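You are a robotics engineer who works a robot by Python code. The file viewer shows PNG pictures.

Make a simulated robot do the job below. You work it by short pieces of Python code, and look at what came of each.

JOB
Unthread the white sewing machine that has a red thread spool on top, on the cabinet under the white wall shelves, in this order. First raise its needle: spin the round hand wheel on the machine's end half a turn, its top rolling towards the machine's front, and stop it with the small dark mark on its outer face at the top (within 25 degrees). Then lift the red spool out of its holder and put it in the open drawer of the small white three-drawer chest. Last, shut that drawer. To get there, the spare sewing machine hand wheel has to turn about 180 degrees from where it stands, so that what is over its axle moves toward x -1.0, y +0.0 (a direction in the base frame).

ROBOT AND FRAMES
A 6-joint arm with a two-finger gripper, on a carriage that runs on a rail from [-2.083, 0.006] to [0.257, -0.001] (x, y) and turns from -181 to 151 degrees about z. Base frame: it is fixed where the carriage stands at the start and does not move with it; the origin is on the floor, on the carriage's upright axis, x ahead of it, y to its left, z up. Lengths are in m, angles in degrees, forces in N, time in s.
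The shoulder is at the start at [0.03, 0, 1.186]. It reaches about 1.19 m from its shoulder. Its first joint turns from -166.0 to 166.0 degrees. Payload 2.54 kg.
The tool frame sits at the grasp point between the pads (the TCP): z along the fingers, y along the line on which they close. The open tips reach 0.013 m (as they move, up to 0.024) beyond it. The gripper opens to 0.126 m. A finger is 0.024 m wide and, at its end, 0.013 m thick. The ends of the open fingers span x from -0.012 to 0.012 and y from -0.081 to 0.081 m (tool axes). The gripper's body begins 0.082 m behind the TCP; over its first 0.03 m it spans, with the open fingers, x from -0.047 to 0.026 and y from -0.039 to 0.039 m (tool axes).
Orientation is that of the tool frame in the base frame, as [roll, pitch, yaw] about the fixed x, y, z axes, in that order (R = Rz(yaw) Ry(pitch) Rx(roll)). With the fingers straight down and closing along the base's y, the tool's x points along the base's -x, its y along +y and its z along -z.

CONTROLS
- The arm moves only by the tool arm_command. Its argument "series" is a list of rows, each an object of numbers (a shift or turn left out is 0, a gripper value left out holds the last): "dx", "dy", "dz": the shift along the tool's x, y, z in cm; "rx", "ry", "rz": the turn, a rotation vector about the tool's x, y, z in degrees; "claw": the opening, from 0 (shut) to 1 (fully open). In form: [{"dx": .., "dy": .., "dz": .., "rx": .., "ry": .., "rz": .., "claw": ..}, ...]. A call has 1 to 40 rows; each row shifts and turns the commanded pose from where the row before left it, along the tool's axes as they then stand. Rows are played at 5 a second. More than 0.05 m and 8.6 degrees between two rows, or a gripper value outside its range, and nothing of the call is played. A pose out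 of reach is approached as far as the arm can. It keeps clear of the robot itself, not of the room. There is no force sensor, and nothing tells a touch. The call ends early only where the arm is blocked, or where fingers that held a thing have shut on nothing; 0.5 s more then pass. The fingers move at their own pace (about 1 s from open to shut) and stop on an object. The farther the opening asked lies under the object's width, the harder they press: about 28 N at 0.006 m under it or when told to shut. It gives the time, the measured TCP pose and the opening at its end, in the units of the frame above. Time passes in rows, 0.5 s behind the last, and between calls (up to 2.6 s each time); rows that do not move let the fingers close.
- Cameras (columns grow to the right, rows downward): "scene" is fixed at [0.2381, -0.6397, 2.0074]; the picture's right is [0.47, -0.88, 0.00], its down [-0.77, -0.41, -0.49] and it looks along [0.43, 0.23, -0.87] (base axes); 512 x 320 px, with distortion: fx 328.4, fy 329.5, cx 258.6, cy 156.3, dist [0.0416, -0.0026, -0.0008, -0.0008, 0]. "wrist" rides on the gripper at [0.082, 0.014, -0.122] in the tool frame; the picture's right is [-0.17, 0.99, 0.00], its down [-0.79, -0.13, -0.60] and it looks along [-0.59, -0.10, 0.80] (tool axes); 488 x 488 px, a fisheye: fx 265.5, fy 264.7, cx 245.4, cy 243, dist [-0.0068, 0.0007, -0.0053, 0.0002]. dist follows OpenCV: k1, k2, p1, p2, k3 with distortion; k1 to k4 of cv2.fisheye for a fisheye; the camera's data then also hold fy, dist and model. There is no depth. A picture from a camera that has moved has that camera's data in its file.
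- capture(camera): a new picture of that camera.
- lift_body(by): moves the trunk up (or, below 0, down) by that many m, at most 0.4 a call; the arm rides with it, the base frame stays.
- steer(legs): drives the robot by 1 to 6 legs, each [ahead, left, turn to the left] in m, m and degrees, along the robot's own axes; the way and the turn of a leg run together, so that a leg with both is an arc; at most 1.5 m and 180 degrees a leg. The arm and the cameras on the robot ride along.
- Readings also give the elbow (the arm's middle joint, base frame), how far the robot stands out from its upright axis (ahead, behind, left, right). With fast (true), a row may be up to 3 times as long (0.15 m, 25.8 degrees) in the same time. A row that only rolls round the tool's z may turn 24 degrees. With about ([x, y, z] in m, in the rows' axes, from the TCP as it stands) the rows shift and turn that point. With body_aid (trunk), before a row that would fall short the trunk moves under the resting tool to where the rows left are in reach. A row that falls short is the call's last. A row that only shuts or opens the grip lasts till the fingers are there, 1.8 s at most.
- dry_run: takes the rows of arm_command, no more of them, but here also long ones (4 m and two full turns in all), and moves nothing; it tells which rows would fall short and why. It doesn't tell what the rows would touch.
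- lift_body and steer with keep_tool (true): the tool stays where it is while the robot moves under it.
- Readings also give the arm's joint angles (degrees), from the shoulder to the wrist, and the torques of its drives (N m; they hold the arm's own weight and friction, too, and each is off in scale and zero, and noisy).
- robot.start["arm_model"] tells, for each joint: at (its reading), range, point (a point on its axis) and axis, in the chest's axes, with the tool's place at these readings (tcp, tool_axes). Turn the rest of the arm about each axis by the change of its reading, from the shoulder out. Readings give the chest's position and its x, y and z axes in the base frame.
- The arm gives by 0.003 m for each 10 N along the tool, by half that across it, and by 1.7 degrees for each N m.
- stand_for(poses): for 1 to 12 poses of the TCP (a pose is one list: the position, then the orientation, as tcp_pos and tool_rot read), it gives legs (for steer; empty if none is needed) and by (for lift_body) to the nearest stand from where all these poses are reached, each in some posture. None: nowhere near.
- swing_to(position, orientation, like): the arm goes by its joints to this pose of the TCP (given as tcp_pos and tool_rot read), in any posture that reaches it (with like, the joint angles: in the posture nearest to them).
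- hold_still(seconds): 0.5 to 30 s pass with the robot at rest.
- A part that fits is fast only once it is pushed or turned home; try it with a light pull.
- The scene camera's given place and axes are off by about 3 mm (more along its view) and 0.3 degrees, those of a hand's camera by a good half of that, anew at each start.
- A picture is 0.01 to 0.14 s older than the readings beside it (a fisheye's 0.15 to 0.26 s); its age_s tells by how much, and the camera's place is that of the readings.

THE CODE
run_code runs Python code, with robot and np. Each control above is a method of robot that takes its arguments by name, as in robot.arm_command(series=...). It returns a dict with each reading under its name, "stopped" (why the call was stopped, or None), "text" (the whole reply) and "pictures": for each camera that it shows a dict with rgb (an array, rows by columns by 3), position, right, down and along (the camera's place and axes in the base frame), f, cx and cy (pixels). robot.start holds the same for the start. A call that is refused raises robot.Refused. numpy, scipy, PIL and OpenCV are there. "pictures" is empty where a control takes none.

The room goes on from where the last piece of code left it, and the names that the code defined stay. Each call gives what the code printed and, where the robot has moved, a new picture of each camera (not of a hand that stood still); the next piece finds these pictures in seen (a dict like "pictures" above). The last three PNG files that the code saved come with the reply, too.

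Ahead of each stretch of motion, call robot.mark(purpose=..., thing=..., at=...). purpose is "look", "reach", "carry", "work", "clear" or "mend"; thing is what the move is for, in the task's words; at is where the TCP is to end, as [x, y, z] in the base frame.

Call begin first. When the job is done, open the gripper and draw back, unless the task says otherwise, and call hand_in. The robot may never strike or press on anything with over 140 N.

Request:
begin()

```text
The code runs in /workdir/runs/start0.
clock: 0.0
tcp_pos: [0.1761, -0.3709, 1.1289]
tool_rot: [180.0, -0.1, 179.9]
gripper_width: 0.1246
joint angles: [68.5, -1.8, 0.0, 130.6, 0.0, 90.0, -68.5]
joint torques: [-1.03, -12.22, 0.16, -12.57, 0.05, -0.03, -0.15]
elbow: [0.0257, 0.0105, 1.6334]
trunk travel left (down, up): [-0.406, 0.084]
robot x, y, heading: [-0.0015, 0.0026, 0.1]
stands out: [0.488, 2.313, 0.302, 0.452]
chest position: [-0.0003, -0.0006, 1.1856]
chest axes: [[1.0, 0.0, 0.0], [0.0, 1.0, 0.0], [0.0, 0.0, 1.0]]
at 0 s; pictures: scene, wrist
```

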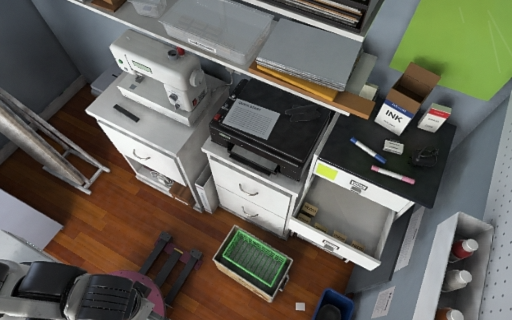

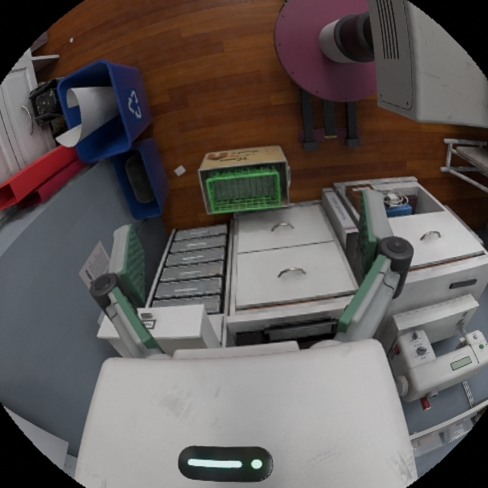

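```python
import numpy as np, cv2
from PIL import Image
s=robot.start
for k,v in s.items():
    if k!='pictures': print(k,':',v)
for c,p in s['pictures'].items():
    print(c,{k:v for k,v in p.items() if k!='rgb'})
im=s['pictures']['scene']['rgb']
Image.fromarray(im).resize((1536,960),Image.LANCZOS).save('a.png')
Image.fromarray(s['pictures']['wrist']['rgb']).resize((1220,1220),Image.LANCZOS).save('b.png')
Image.fromarray(im[10:170,80:260]).resize((1260,1120),Image.BICUBIC).save('c.png')
```

```text
stopped : None
text : clock: 0.0
tcp_pos: [0.1761, -0.3709, 1.1289]
tool_rot: [180.0, -0.1, 179.9]
gripper_width: 0.1246
joint angles: [68.5, -1.8, 0.0, 130.6, 0.0, 90.0, -68.5]
joint torques: [-1.03, -12.22, 0.16, -12.57, 0.05, -0.03, -0.15]
elbow: [0.0257, 0.0105, 1.6334]
trunk travel left (down, up): [-0.406, 0.084]
robot x, y, heading: [-0.0015, 0.0026, 0.1]
stands out: [0.488, 2.313, 0.302, 0.452]
chest position: [-0.0003, -0.0006, 1.1856]
chest axes: [[1.0, 0.0, 0.0], [0.0, 1.0, 0.0], [0.0, 0.0, 1.0]]
clock : 0.0
tcp_pos : [0.1761, -0.3709, 1.1289]
tool_rot : [180.0, -0.1, 179.9]
gripper_width : 0.1246
joint angles : [68.5, -1.8, 0.0, 130.6, 0.0, 90.0, -68.5]
joint torques : [-1.03, -12.22, 0.16, -12.57, 0.05, -0.03, -0.15]
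elbow : [0.0257, 0.0105, 1.6334]
trunk travel left (down, up) : [-0.406, 0.084]
robot x, y, heading : [-0.0015, 0.0026, 0.1]
stands out : [0.488, 2.313, 0.302, 0.452]
chest position : [-0.0003, -0.0006, 1.1856]
chest axes : [[1.0, 0.0, 0.0], [0.0, 1.0, 0.0], [0.0, 0.0, 1.0]]
arm_model : {'at': [68.46, -1.82, 0.0, 130.62, 0.0, 90.0, -68.46], 'range': [[-164.0, 164.0], [-52.0, 84.0], [0.0, 0.0], [28.0, 167.0], [-164.0, 164.0], [-115.0, 115.0], [-172.0, 172.0]], 'point': [[0.03, 0.0, -0.178], [0.03, 0.0, 0.0], [0.0284, 0.004, 0.1341], [0.0248, 0.0132, 0.447], [0.1398, -0.2783, 0.1783], [0.1766, -0.3713, 0.1783], [0.1765, -0.3713, 0.1133]], 'axis': [[0.0, 0.0, -1.0], [0.0, 0.0, 0.0], [0.0, 0.0, 0.0], [0.0, 0.0, 0.0], [0.3671, -0.9302, 0.0], [0.9302, 0.3671, -0.0001], [0.0, 0.0, -1.0]], 'slides': [False, False, False, False, False, False, False], 'tcp': [0.1765, -0.3713, -0.0575], 'tool_axes': [[-1.0, 0.0, 0.0], [0.0, 1.0, 0.0], [0.0, 0.0, -1.0]]}
scene {'position': array([ 0.2381, -0.6397,  2.0074]), 'right': array([ 0.4745, -0.8803,  0.    ]), 'down': array([-0.769 , -0.4145, -0.4867]), 'along': array([ 0.4284,  0.2309, -0.8736]), 'f': 328.4, 'cx': 258.6, 'cy': 156.3, 'fy': 329.5, 'dist': array([ 0.0416, -0.0026, -0.0008, -0.0008,  0.    ]), 'model': 'radial', 'age_s': 0.107}
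wrist {'position': array([ 0.0946, -0.3568,  1.2493]), 'right': array([1.650e-01, 9.863e-01, 7.000e-04]), 'down': array([ 0.7899, -0.1326,  0.5988]), 'along': array([ 0.5906, -0.0983, -0.8009]), 'f': 265.5, 'cx': 245.4, 'cy': 243.0, 'fy': 264.7, 'dist': array([-0.0068,  0.0007, -0.0053,  0.0002]), 'model': 'fisheye', 'age_s': 0.174}
at 0 s; pictures: a.png, b.png, c.png
```

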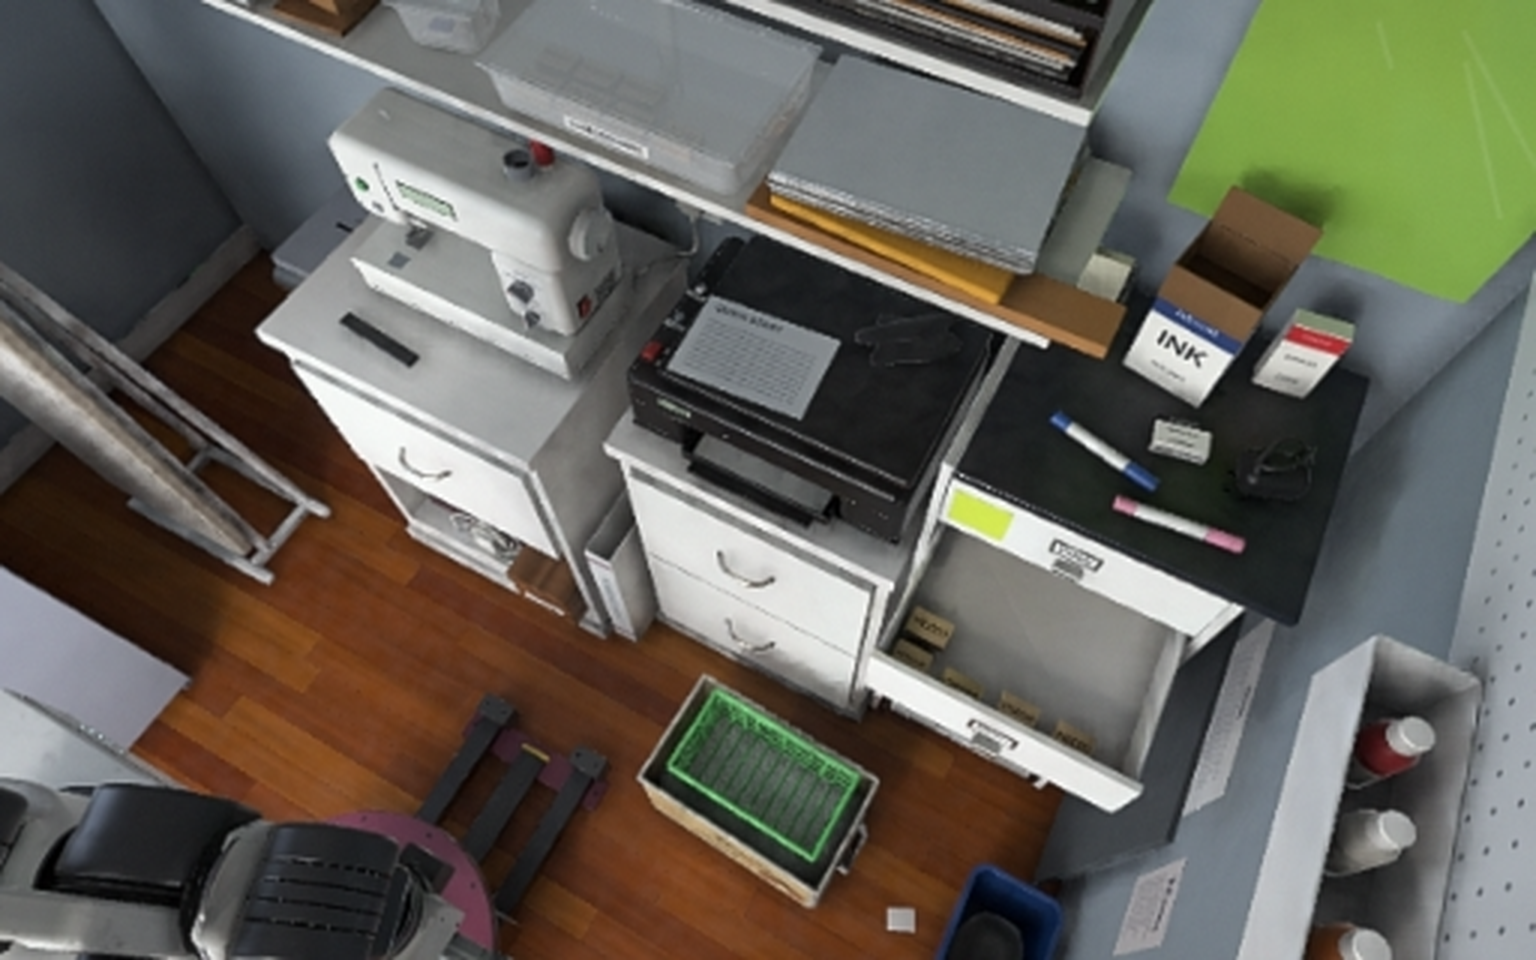

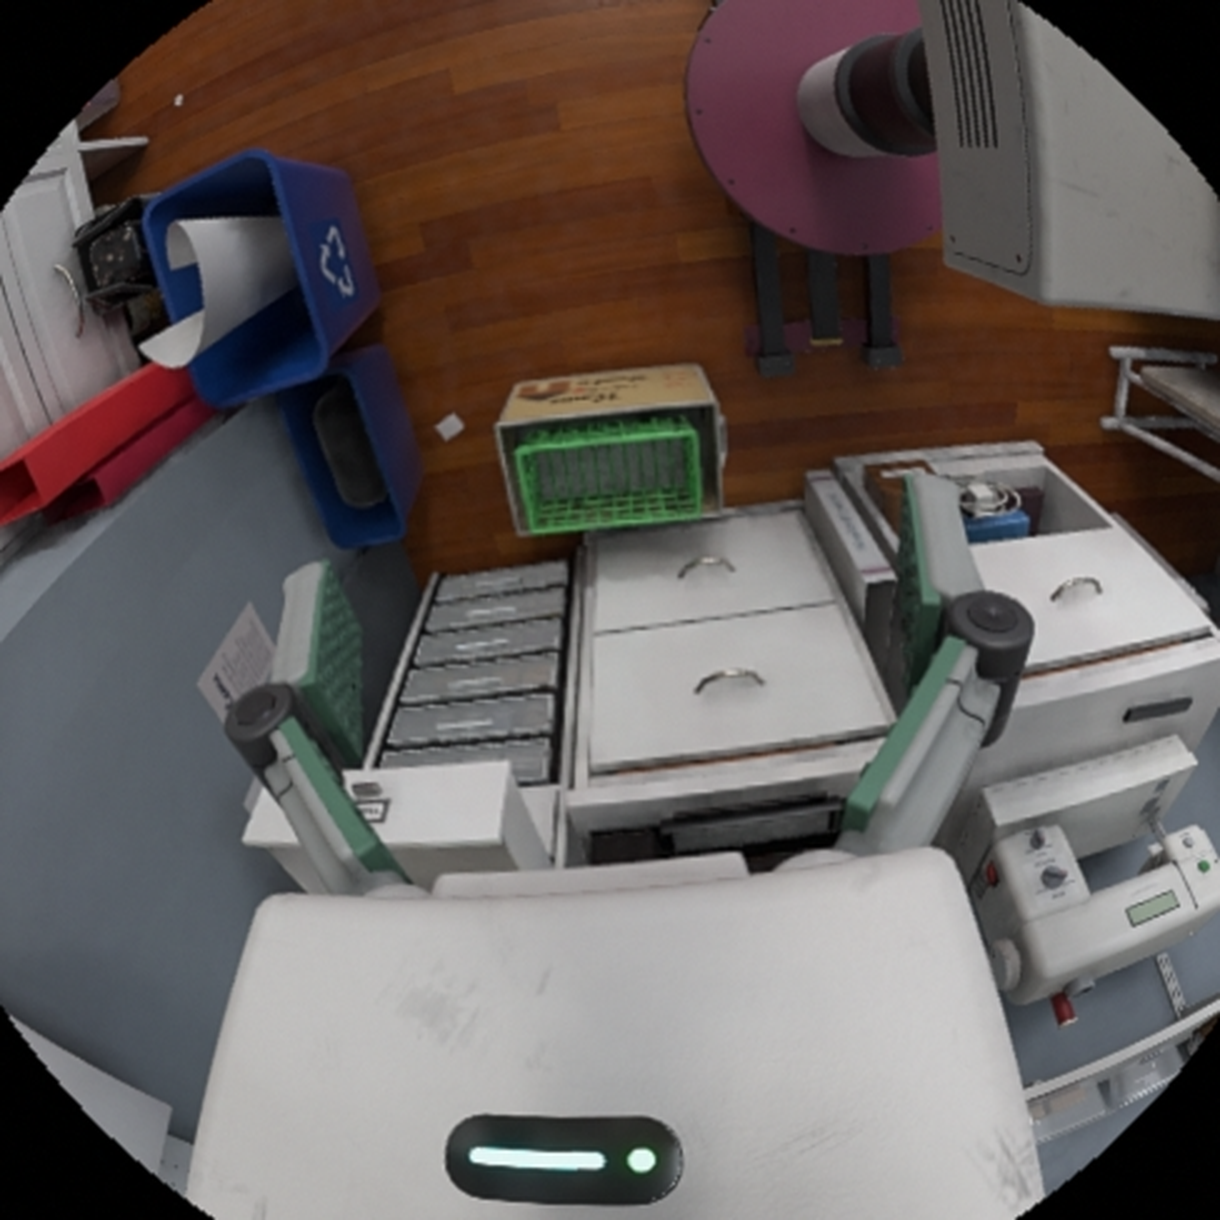

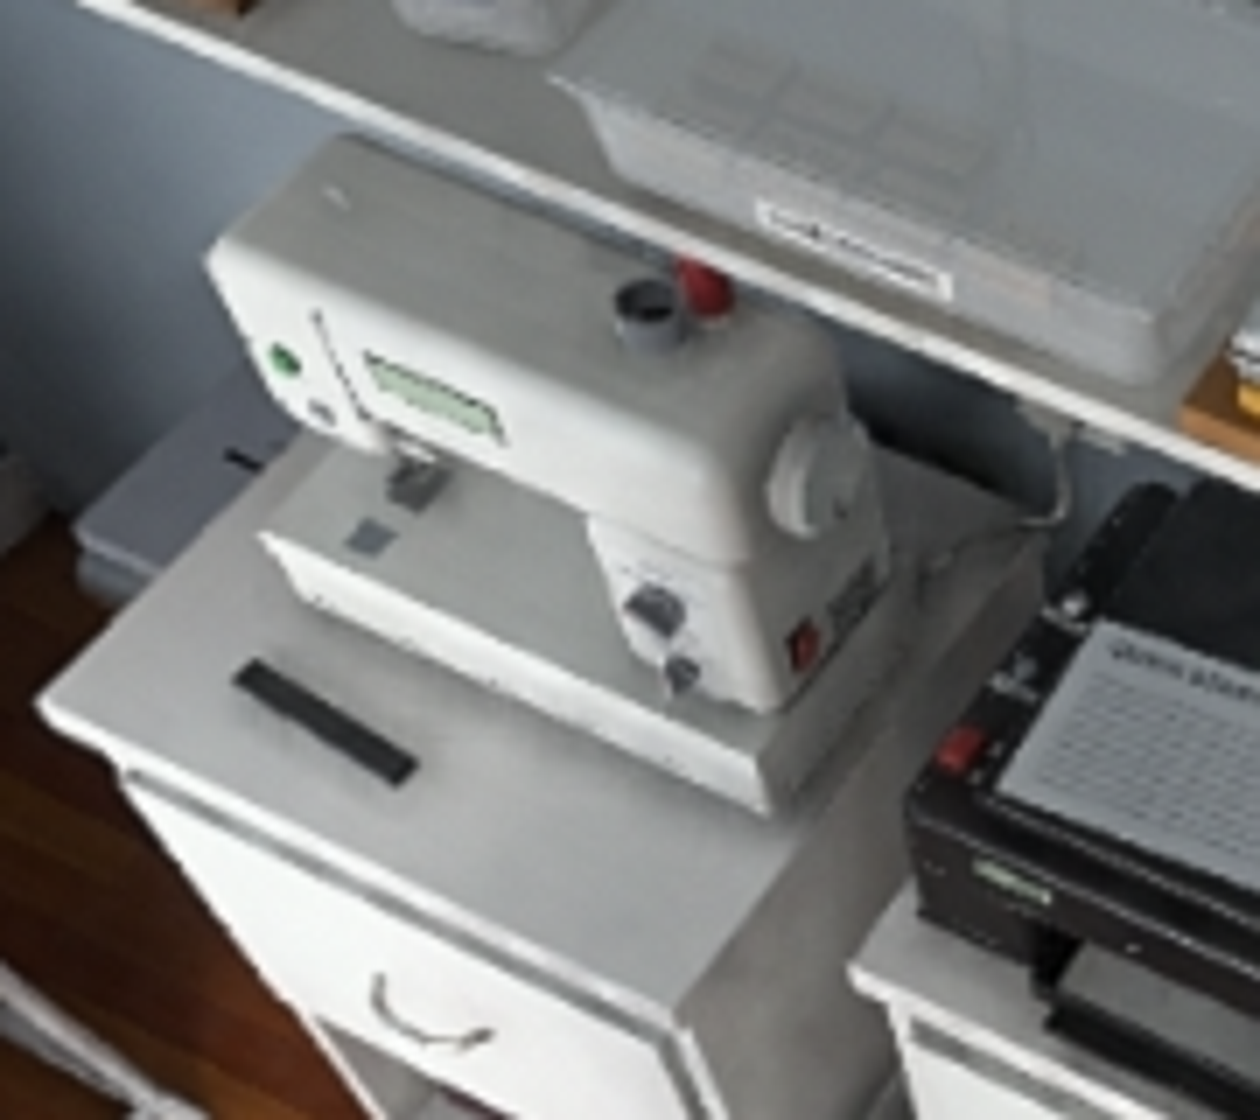

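```python
from scipy.spatial.transform import Rotation as Rot
def K(p): return np.array([[p['f'],0,p['cx']],[0,p['fy'],p['cy']],[0,0,1.]])
def Rc(p): return np.stack([p['right'],p['down'],p['along']],1)
def ray(p,u,v):
    pt=np.array([[[u,v]]],float)
    if p['model']=='fisheye':
        x=(u-p['cx'])/p['f']; y=(v-p['cy'])/p['fy']; td=np.hypot(x,y); t=td; k=p['dist']
        for _ in range(30):
            t=td/(1+k[0]*t**2+k[1]*t**4+k[2]*t**6+k[3]*t**8)
        d=np.array([np.sin(t)*x/td,np.sin(t)*y/td,np.cos(t)])
    else:
        x,y=cv2.undistortPoints(pt,K(p),np.array(p['dist']))[0,0]; d=np.array([x,y,1.])
    d=Rc(p)@d
    return np.array(p['position']),d/np.linalg.norm(d)
def proj(p,P):
    P=np.atleast_2d(np.array(P,float)); c=(P-p['position'])@Rc(p)
    if p['model']=='fisheye':
        r=np.hypot(c[:,0],c[:,1]); t=np.arctan2(r,c[:,2]); k=p['dist']
        td=t*(1+k[0]*t**2+k[1]*t**4+k[2]*t**6+k[3]*t**8)
        return np.stack([p['cx']+p['f']*td*c[:,0]/r,p['cy']+p['fy']*td*c[:,1]/r],1)
    return cv2.projectPoints(c,np.zeros(3),np.zeros(3),K(p),np.array(p['dist']))[0][:,0]
def tri(*obs):
    A=np.zeros((3,3));b=np.zeros(3);rs=[]
    for p,u,v in obs:
        o,d=ray(p,u,v);M=np.eye(3)-np.outer(d,d);A+=M;b+=M@o;rs.append((o,M))
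    X=np.linalg.solve(A,b)
    return X.round(4),[round(float(np.linalg.norm(M@(X-o))),4) for o,M in rs]
def onplane(p,u,v,ax,val):
    o,d=ray(p,u,v);return (o+d*(val-o[ax])/d[ax]).round(4)
def avg(cam,n=8):
    ps=[robot.capture(camera=cam)['pictures'][cam] for _ in range(n)]
    p=dict(ps[-1]);p['rgb']=np.mean([q['rgb'].astype(float) for q in ps],0).round().astype(np.uint8);return p
from PIL import ImageDraw
def crop(p,x0,y0,x1,y1,sc,name,pts=None,gain=1.0,grid=10):
    im=np.clip(p['rgb'][y0:y1,x0:x1].astype(float)*gain,0,255).astype(np.uint8)
    I=Image.fromarray(im).resize(((x1-x0)*sc,(y1-y0)*sc),Image.BICUBIC);d=ImageDraw.Draw(I)
    for x in range((x0//grid+1)*grid,x1,grid):
        X=(x-x0+.5)*sc;d.line([X,0,X,8],fill='yellow');d.text((X+2,8),str(x),fill='yellow')
    for y in range((y0//grid+1)*grid,y1,grid):
        Y=(y-y0+.5)*sc;d.line([0,Y,8,Y],fill='yellow');d.text((10,Y-4),str(y),fill='yellow')
        for x in range((x0//grid+1)*grid,x1,grid):
            X=(x-x0+.5)*sc;d.ellipse([X-1,Y-1,X+1,Y+1],fill='yellow')
    if pts is not None:
        for u,v in pts:
            X=(u-x0+.5)*sc;Y=(v-y0+.5)*sc;d.ellipse([X-2,Y-2,X+2,Y+2],fill='cyan')
    I.save(name)
r=robot.capture(camera='scene');print(r['text'])
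S0=avg('scene');W0=avg('wrist')
print(robot.capture(camera='scene')['text'])
crop(S0,155,35,225,125,12,'a.png')
crop(W0,380,310,488,440,9,'b.png',gain=1.3)
crop(S0,275,130,445,285,7,'c.png')
```

```text
taken
taken
at 0 s; pictures: a.png, b.png, c.png
```

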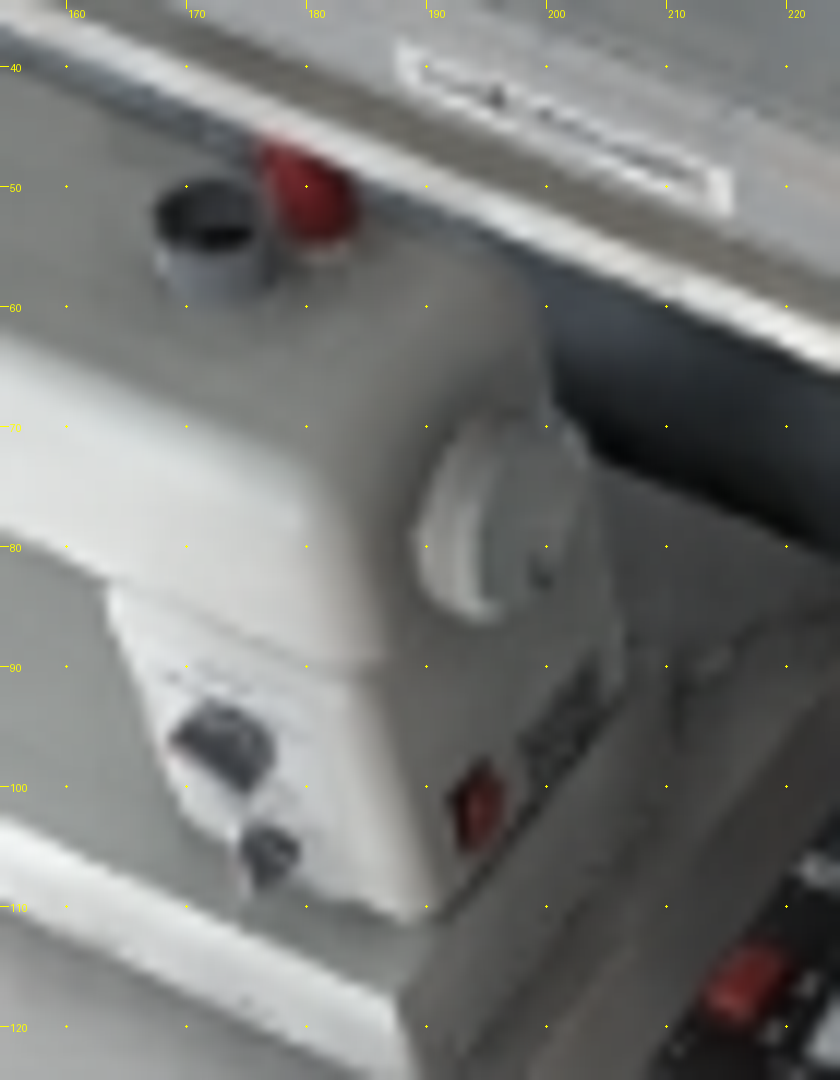

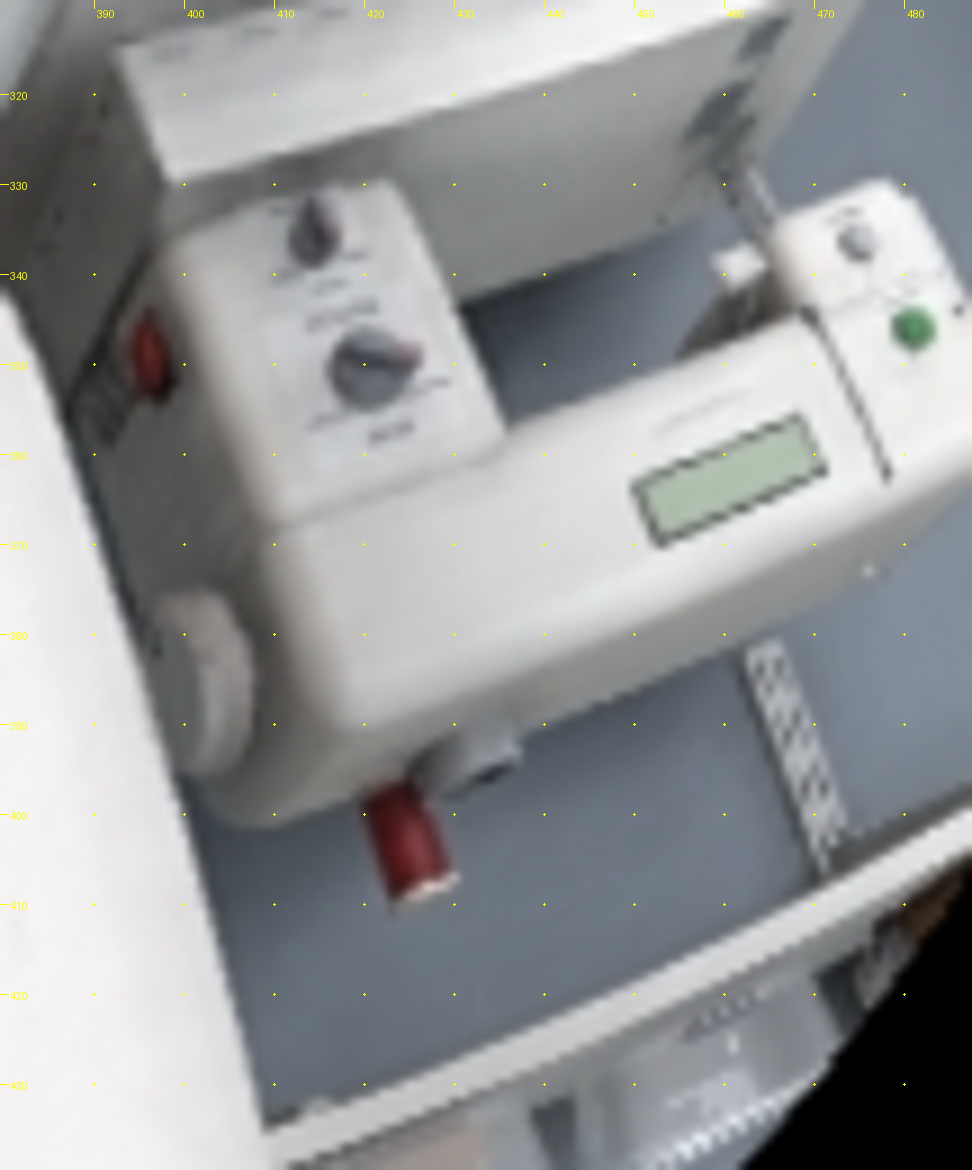

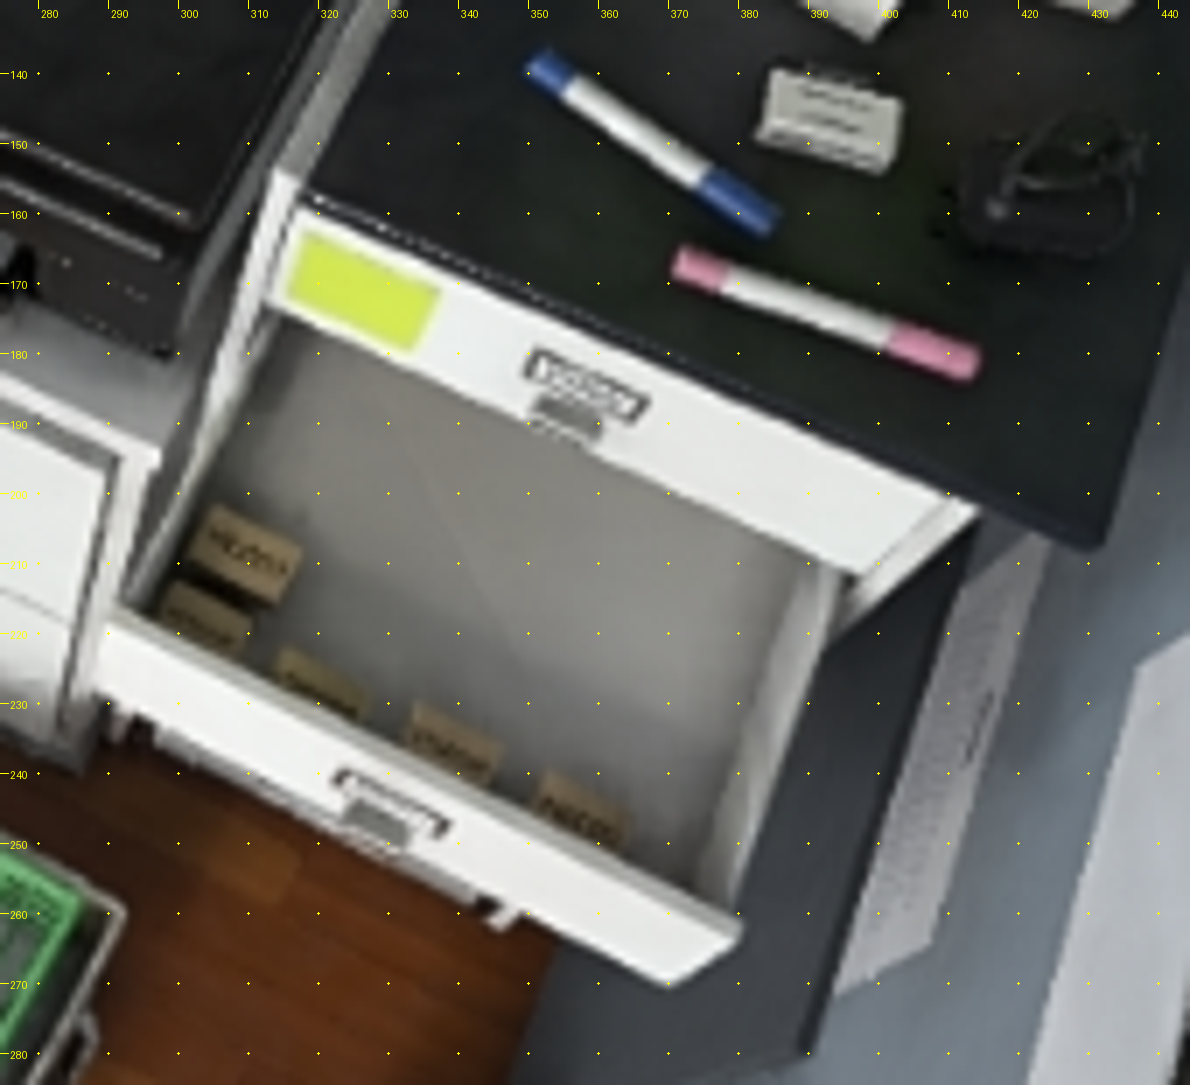

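```python
for n,a,b in [('mark',(199.5,82.3),(397,381.5)),('switch',(194.3,101.8),(396.2,349)),('knob',(172.5,97.5),(420.5,350.5)),('green',(120.3,61),(481,346)),('bedcorner',(187.3,118),(398,329.7)),('bedbottom',(189.5,126),(392.5,314.5)),('spoolbase',(181,52),(423,397)),('cup',(171.5,52.3),(433,395.5)),('wheelctr',(198.8,77.5),(398.5,386))]:
    print(n,tri((S0,*a),(W0,*b)))
crop(W0,85,280,245,360,8,'a.png')
crop(W0,215,180,415,360,6,'b.png',gain=1.2)
crop(S0,190,50,360,200,7,'c.png',gain=1.5)
```

```text
mark (array([0.9314, 0.0048, 0.9785]), [0.0027, 0.0027])
switch (array([0.9008, 0.0295, 0.8709]), [0.0049, 0.0049])
knob (array([0.8437, 0.0855, 0.9278]), [0.0065, 0.0065])
green (array([0.8669, 0.3498, 0.9853]), [0.0056, 0.0056])
bedcorner (array([0.8341, 0.0295, 0.8336]), [0.0046, 0.0046])
bedbottom (array([0.8354, 0.0336, 0.7678]), [0.0045, 0.0045])
spoolbase (array([0.9784, 0.1058, 1.0527]), [0.0054, 0.0054])
cup (array([0.9482, 0.1275, 1.067 ]), [0.0042, 0.0042])
wheelctr (array([0.9412, 0.0105, 0.9934]), [0.0038, 0.0038])
at 0 s; pictures: a.png, b.png, c.png
```

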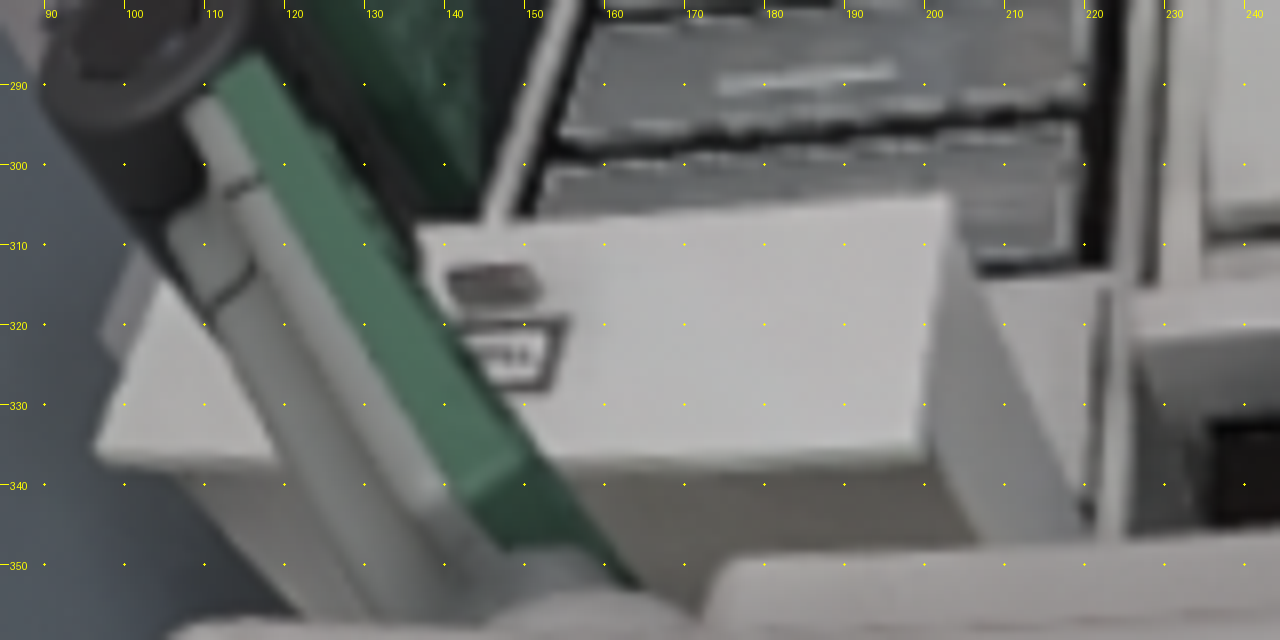

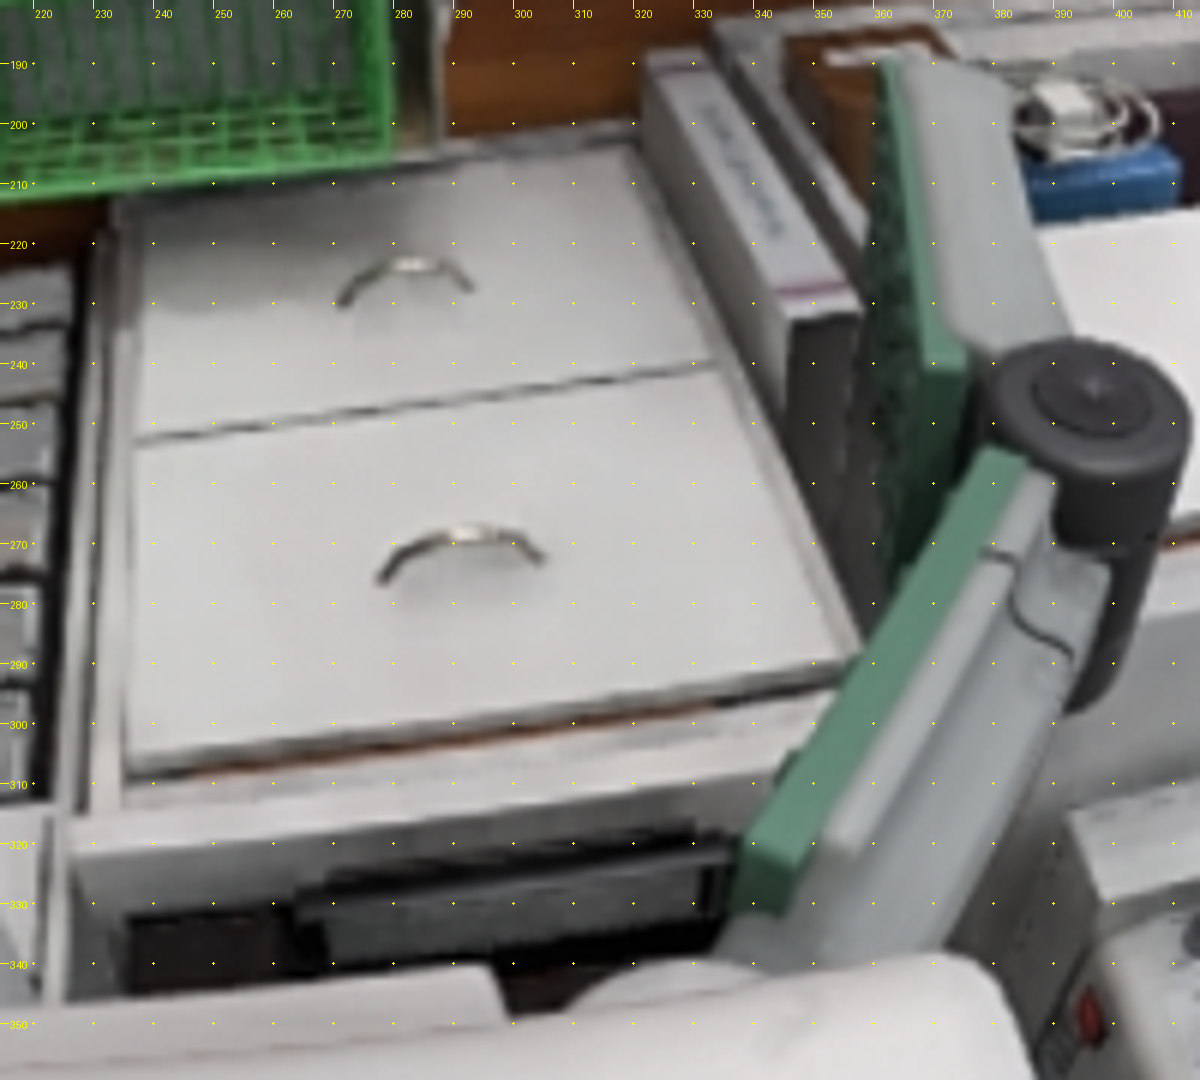

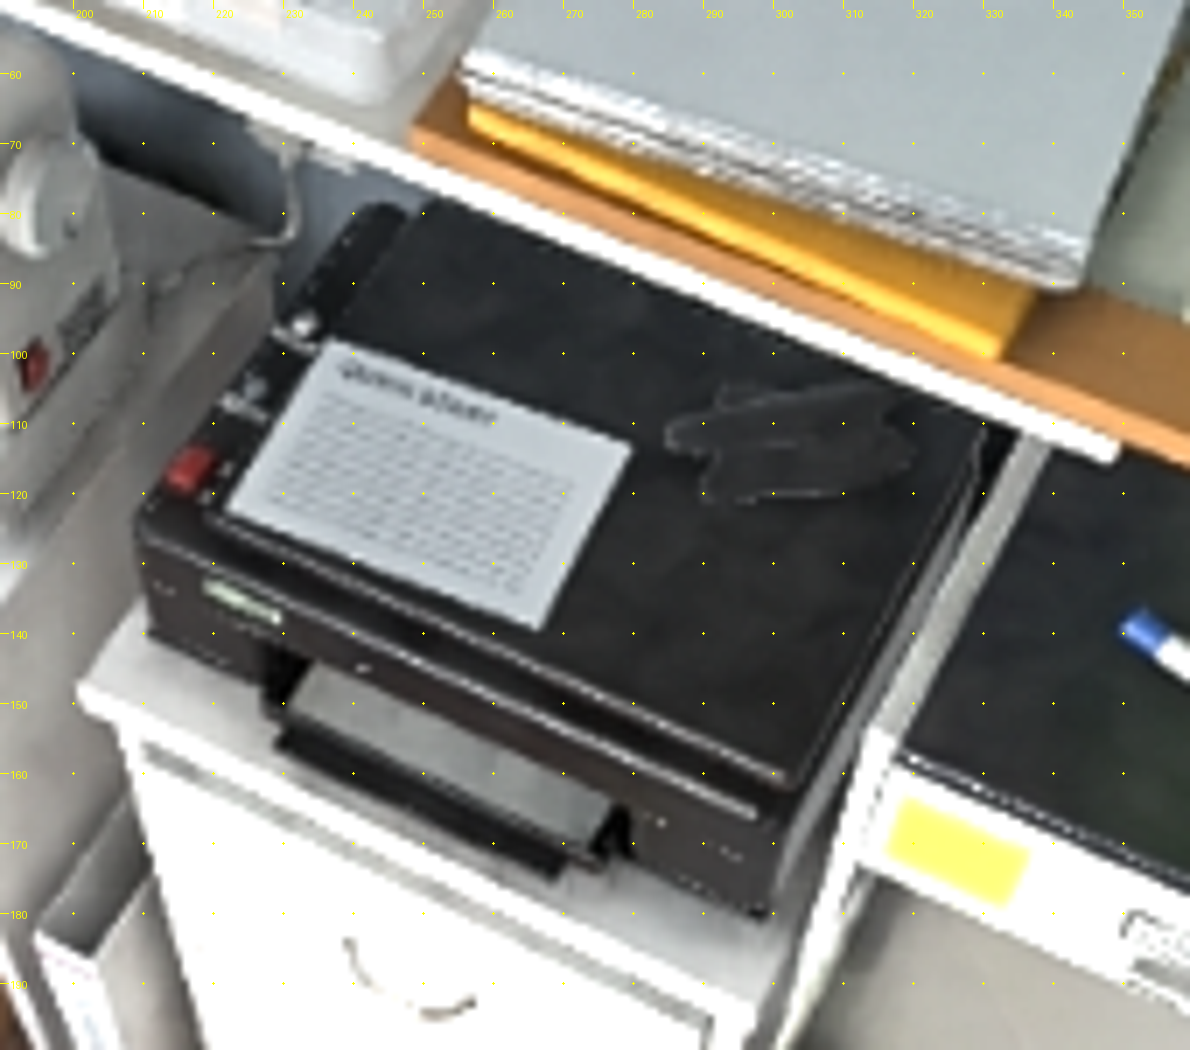

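```python
for n,a,b in [('dr top left',(290,218),(199.5,336)),('dr top right',(380,263.5),(96.5,336)),('dr bot left',(287.5,228.5),(202.5,304.2)),('dr handle',(328.3,247),(146,315.3)),('prn cab corner',(297.3,194.5),(227,322)),('handle l',(239.3,184),(304.5,273)),('handle r',(256.7,192.5),(278,276)),('printer bottom r',(298.5,180.3),(235.5,332)),('tray',(269,174.5),(264,329))]:
    print(n,tri((S0,*a),(W0,*b)))
# shelf edge: plane-plane
def line_from(pa,a1,a2,pb,b1,b2):
    oa,d1=ray(pa,*a1);_,d2=ray(pa,*a2);ob,e1=ray(pb,*b1);_,e2=ray(pb,*b2)
    n=np.cross(e1,e2)
    return [(oa+d*((ob-oa)@n)/(d@n)).round(3) for d in (d1,d2)]
print('shelf',line_from(S0,(160,36.5),(348,114),W0,(409,437),(487,400)))
for z in (0.8,0.85,0.9,0.95):
    print(z,[onplane(S0,*q,2,z) for q in [(209,125),(301,166),(245,79),(315,154),(414,202)]])
```

```text
dr top left (array([ 0.6197, -0.559 ,  0.8927]), [0.0007, 0.0007])
dr top right (array([ 0.623 , -0.8845,  0.8883]), [0.0004, 0.0004])
dr bot left (array([ 0.6126, -0.5607,  0.794 ]), [0.0013, 0.0013])
dr handle (array([ 0.6109, -0.7214,  0.824 ]), [0.001, 0.001])
prn cab corner (array([ 0.778 , -0.5313,  0.737 ]), [0.0002, 0.0002])
handle l (array([ 0.7664, -0.2517,  0.5675]), [0.002, 0.002])
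handle r (array([ 0.7679, -0.3466,  0.5641]), [0.0035, 0.0035])
printer bottom r (array([ 0.8355, -0.5116,  0.7417]), [0.0028, 0.0028])
tray (array([ 0.7794, -0.404 ,  0.7826]), [0.0096, 0.0096])
shelf [array([0.906, 0.12 , 1.18 ]), array([ 0.901, -0.594,  1.187])]
0.8 [array([ 0.8652, -0.0518,  0.8   ]), array([ 0.8731, -0.4968,  0.8   ]), array([ 1.1736, -0.061 ,  0.8   ]), array([ 0.9529, -0.5249,  0.8   ]), array([ 0.9379, -0.9468,  0.8   ])]
0.85 [array([ 0.8392, -0.0761,  0.85  ]), array([ 0.8468, -0.5027,  0.85  ]), array([ 1.1349, -0.0849,  0.85  ]), array([ 0.9233, -0.5297,  0.85  ]), array([ 0.9089, -0.9341,  0.85  ])]
0.9 [array([ 0.8133, -0.1005,  0.9   ]), array([ 0.8205, -0.5086,  0.9   ]), array([ 1.0962, -0.1089,  0.9   ]), array([ 0.8937, -0.5344,  0.9   ]), array([ 0.88  , -0.9214,  0.9   ])]
0.95 [array([ 0.7873, -0.1248,  0.95  ]), array([ 0.7942, -0.5146,  0.95  ]), array([ 1.0574, -0.1329,  0.95  ]), array([ 0.8641, -0.5392,  0.95  ]), array([ 0.851 , -0.9087,  0.95  ])]
at 0 s; pictures: none, as the robot has not moved
```

```python
from scipy.spatial.transform import Slerp
R0=np.array([[0,0,1],[0,1,0],[-1,0,0.]])
def E(ax,a): return Rot.from_euler(ax,a,degrees=True).as_matrix()
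def ori(yaw,pitch,roll):
    # tool z has heading yaw and dips by pitch; roll 0 = camera down, 180 = camera up
    return E('z',yaw)@E('y',pitch)@R0@E('z',roll)
def rpy(R): return Rot.from_matrix(R).as_euler('xyz',degrees=True)
def pose(r): return np.array(r['tcp_pos']),Rot.from_euler('xyz',r['tool_rot'],degrees=True).as_matrix()
def wristj(P,R,bx):
    w=P-0.236*R[:,2];j1=-np.degrees(np.arctan2(w[1],w[0]-bx-0.03))
    M=E('z',j1)@R@R0.T
    a=Rot.from_matrix(M).as_euler('XYX',degrees=True)
    return np.round([j1,*a,np.hypot(w[1],w[0]-bx-0.03),w[2]],2)
def rows_from(poses,claws=None):
    rows=[]
    for i in range(1,len(poses)):
        (P0,A),(P1,B)=poses[i-1],poses[i]
        d=A.T@(P1-P0)*100;w=Rot.from_matrix(A.T@B).as_rotvec(degrees=True)
        r=dict(zip(['dx','dy','dz','rx','ry','rz'],[float(x) for x in (*d,*w)]))
        if claws is not None and claws[i] is not None: r['claw']=float(claws[i])
        rows.append(r)
    return rows
def mx(rows): return len(rows),max(np.linalg.norm([r.get(k,0) for k in('dx','dy','dz')]) for r in rows),max(np.linalg.norm([r.get(k,0) for k in('rx','ry','rz')]) for r in rows)
T={'via':([0.76,-0.10,1.03],ori(68,0,185)),'pre':([0.94,-0.05,1.0],ori(90,0,250)),'end':([0.94,0.0,1.0],ori(90,0,70)),'spool':([0.966,0.106,1.085],ori(20,12,180)),'drop':([0.76,-0.72,0.82],ori(0,65,180)),'push':([0.80,-0.72,0.85],ori(0,35,180))}
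for k,(P,R) in T.items(): print(k,R[:,0].round(2),wristj(np.array(P),R,0.16))
print(robot.stand_for(poses=[[*P,*map(float,rpy(R))] for P,R in T.values()])['text'])
```

```text
via [ 0.08 -0.03  1.  ] [ 33.5   90.   101.5   95.     0.58   1.03]
pre [ 0.94 -0.    0.34] [ 20.87  90.   110.87 160.     0.8    1.  ]
end [-0.94  0.   -0.34] [ 17.47  90.   107.47 -20.     0.79   1.  ]
spool [0.2  0.07 0.98] [ -2.77  54.34  20.89 123.84   0.56   1.13]
drop [0.91 0.   0.42] [ 56.85  21.33  76.64 120.62   0.86   1.03]
push [0.57 0.   0.82] [ 59.94  51.03  65.78 108.36   0.83   0.99]
legs: [[0.2607, -0.0007, 0.0]]
by: -0.1
at 0 s; pictures: scene, wrist
```

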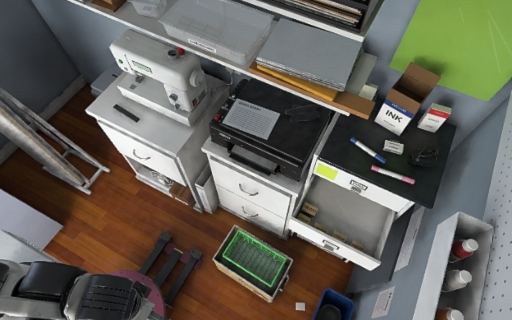

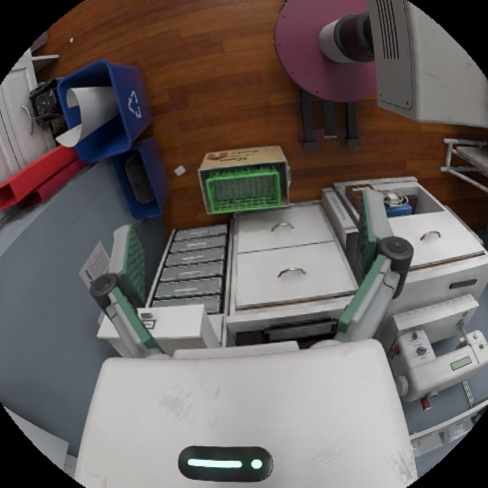

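```python
cur=pose(robot.start)
for bx,dz in ((0.16,0),(0.2,0),(0.23,0),(0.2,-0.1)):
    print('=====',bx,dz)
    sh=np.array([bx,0,dz])
    mid=(np.array([0.42,-0.25,1.08]),E('z',-48)@E('x',45)@E('y',95)@R0@E('z',15))
    for seq in (['via','pre'],['drop','push']):
        ps=[cur,mid]+[(np.array(T[k][0])-sh,T[k][1]) for k in seq]
        try:
            r=robot.dry_run(series=rows_from(ps));print(seq,r['text'])
        except robot.Refused as e: print(e)
```

```text
===== 0.16 0
['via', 'pre'] every row is in reach
['drop', 'push'] every row is in reach
===== 0.2 0
['via', 'pre'] would fall short: row 2 (row 2: joint 3 at its end (1 is at the shoulder); short by 0.02 m and 7.0 degrees; another posture of the arm reaches the last pose; with body_aid the robot looks for a place from which the rows are in reach)
['drop', 'push'] every row is in reach
===== 0.23 0
['via', 'pre'] would fall short: row 2, 3 (row 2: joint 3 at its end (1 is at the shoulder); short by 0.036 m and 14.0 degrees; another posture of the arm reaches the last pose; with body_aid the robot looks for a place from which the rows are in reach)
['drop', 'push'] every row is in reach
===== 0.2 -0.1
['via', 'pre'] every row is in reach
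['drop', 'push'] every row is in reach
at 0 s; pictures: scene, wrist
```

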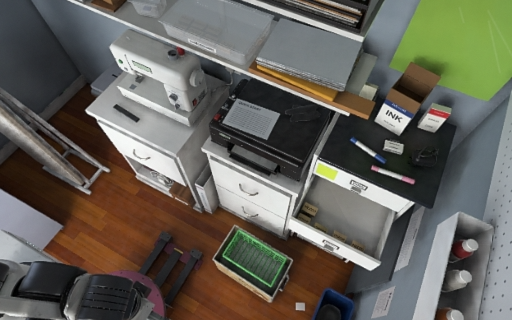

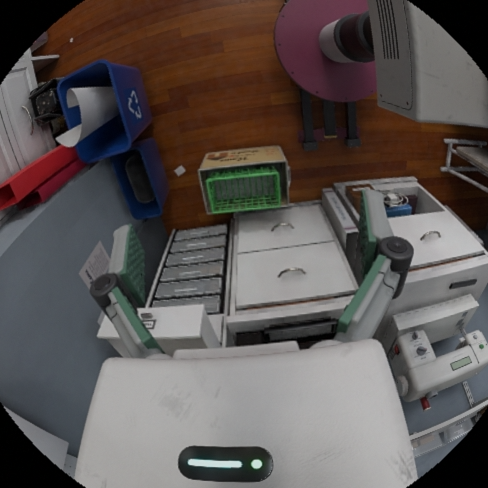

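```python
robot.mark(purpose='reach',thing='sewing machine hand wheel',at=[0.94,0.0,1.0])
r=robot.steer(legs=[[0.16,0,0]]);print(r['text'])
last=r
bx=r['chest position'][0]
def ease(n,k=3):
    v=np.minimum(1,np.minimum(np.arange(1,n+1),np.arange(n,0,-1))/ (k+0.5));s=np.r_[0,np.cumsum(v)];return s/s[-1]
def jpose(q,bx):
    R=E('z',-q[0])@E('x',q[1])@E('y',q[2])@R0@E('z',q[3])
    w=np.array([bx+0.03+q[4]*np.cos(np.radians(q[0])),-q[4]*np.sin(np.radians(q[0])),q[5]])
    return w+0.236*R[:,2],R
def jpath(a,b,n):
    qa=wristj(*a,bx);qb=wristj(*b,bx)
    ps=[jpose(qa+(qb-qa)*s,bx) for s in ease(n)];ps[0]=a;ps[-1]=b;return ps
cur=pose(r)
via=(np.array([0.80,-0.11,1.03]),ori(70,0,185))
ps=jpath(cur,via,26);rows=rows_from(ps);print(mx(rows))
for p in ps[::3]: print(p[0].round(3),wristj(*p,bx))
print(robot.dry_run(series=rows)['text'])
W1=avg('wrist',4)
```

```text
clock: 1.9
tcp_pos: [0.3333, -0.3724, 1.1282]
tool_rot: [-180.0, 0.0, -179.8]
gripper_width: 0.1246
joint angles: [68.5, -1.8, 0.0, 130.6, 0.0, 90.0, -68.5]
joint torques: [-1.03, -12.12, 0.08, -12.42, 0.04, -0.03, -0.12]
elbow: [0.1798, 0.0092, 1.6327]
trunk travel left (down, up): [-0.406, 0.084]
robot x, y, heading: [0.1536, 0.0005, 0.1]
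stands out: [0.333, 2.469, 0.302, 0.452]
chest position: [0.1561, -0.0011, 1.186]
chest axes: [[1.0, 0.0038, 0.0], [-0.0038, 1.0, 0.0001], [0.0, -0.0001, 1.0]]
(26, np.float64(3.0188468874266294), np.float64(7.387748299190302))
[ 0.333 -0.372  1.128] [ 68.43  -0.    90.   -68.63   0.4    1.36]
[ 0.38  -0.366  1.101] [ 65.76   6.59  90.87 -56.66   0.42   1.34]
[ 0.461 -0.347  1.069] [ 61.08  18.11  92.39 -35.7    0.45   1.29]
[ 0.537 -0.318  1.047] [ 56.4   29.63  93.92 -14.75   0.48   1.25]
[ 0.607 -0.283  1.032] [51.72 41.16 95.44  6.2   0.51  1.21]
[ 0.667 -0.243  1.025] [47.04 52.68 96.96 27.15  0.53  1.17]
[ 0.719 -0.201  1.023] [42.36 64.21 98.48 48.11  0.56  1.12]
[ 0.761 -0.16   1.025] [ 37.68  75.73 100.01  69.06   0.59   1.08]
[ 0.793 -0.122  1.029] [ 33.23  86.71 101.45  89.01   0.62   1.04]
every row is in reach
at 2 s; pictures: scene, wrist
```

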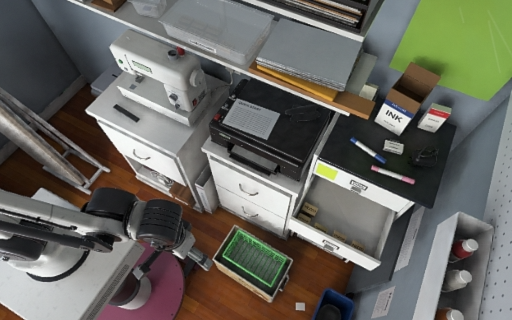

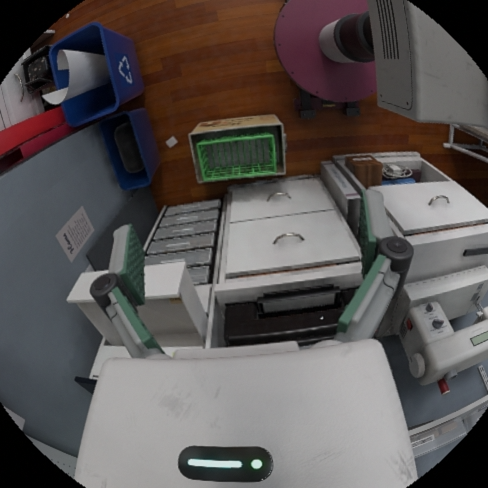

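```python
cl=[None]+list(np.linspace(0.99,0.8,len(ps)-1))
cl=[None]*len(ps);cl[8]=0.8
r=last=robot.arm_command(series=rows_from(ps,cl));print(r['text'])
W2=avg('wrist');S2=avg('scene')
crop(W2,0,0,488,488,3,'a.png',grid=50)
crop(S2,100,20,320,220,6,'b.png',gain=1.2)
```

```text
clock: 7.6
tcp_pos: [0.8011, -0.1098, 1.0308]
tool_rot: [-90.3, -84.9, -19.7]
gripper_width: 0.0995
joint angles: [32.0, 58.8, 0.0, 159.3, 90.0, 101.9, 95.0]
joint torques: [-1.28, -32.82, 0.1, -6.09, 1.66, 0.04, -0.18]
elbow: [0.5122, -0.2019, 1.4178]
joints allow a turn about the tool's z of: [70.0, -260.0]
trunk travel left (down, up): [-0.406, 0.084]
robot x, y, heading: [0.1538, 0.0005, 0.1]
stands out: [0.712, 2.469, 0.302, 0.381]
chest position: [0.1563, -0.001, 1.186]
chest axes: [[1.0, 0.0038, -0.0001], [-0.0038, 1.0, 0.0], [0.0001, 0.0, 1.0]]
at 8 s; pictures: scene, wrist, a.png, b.png
```

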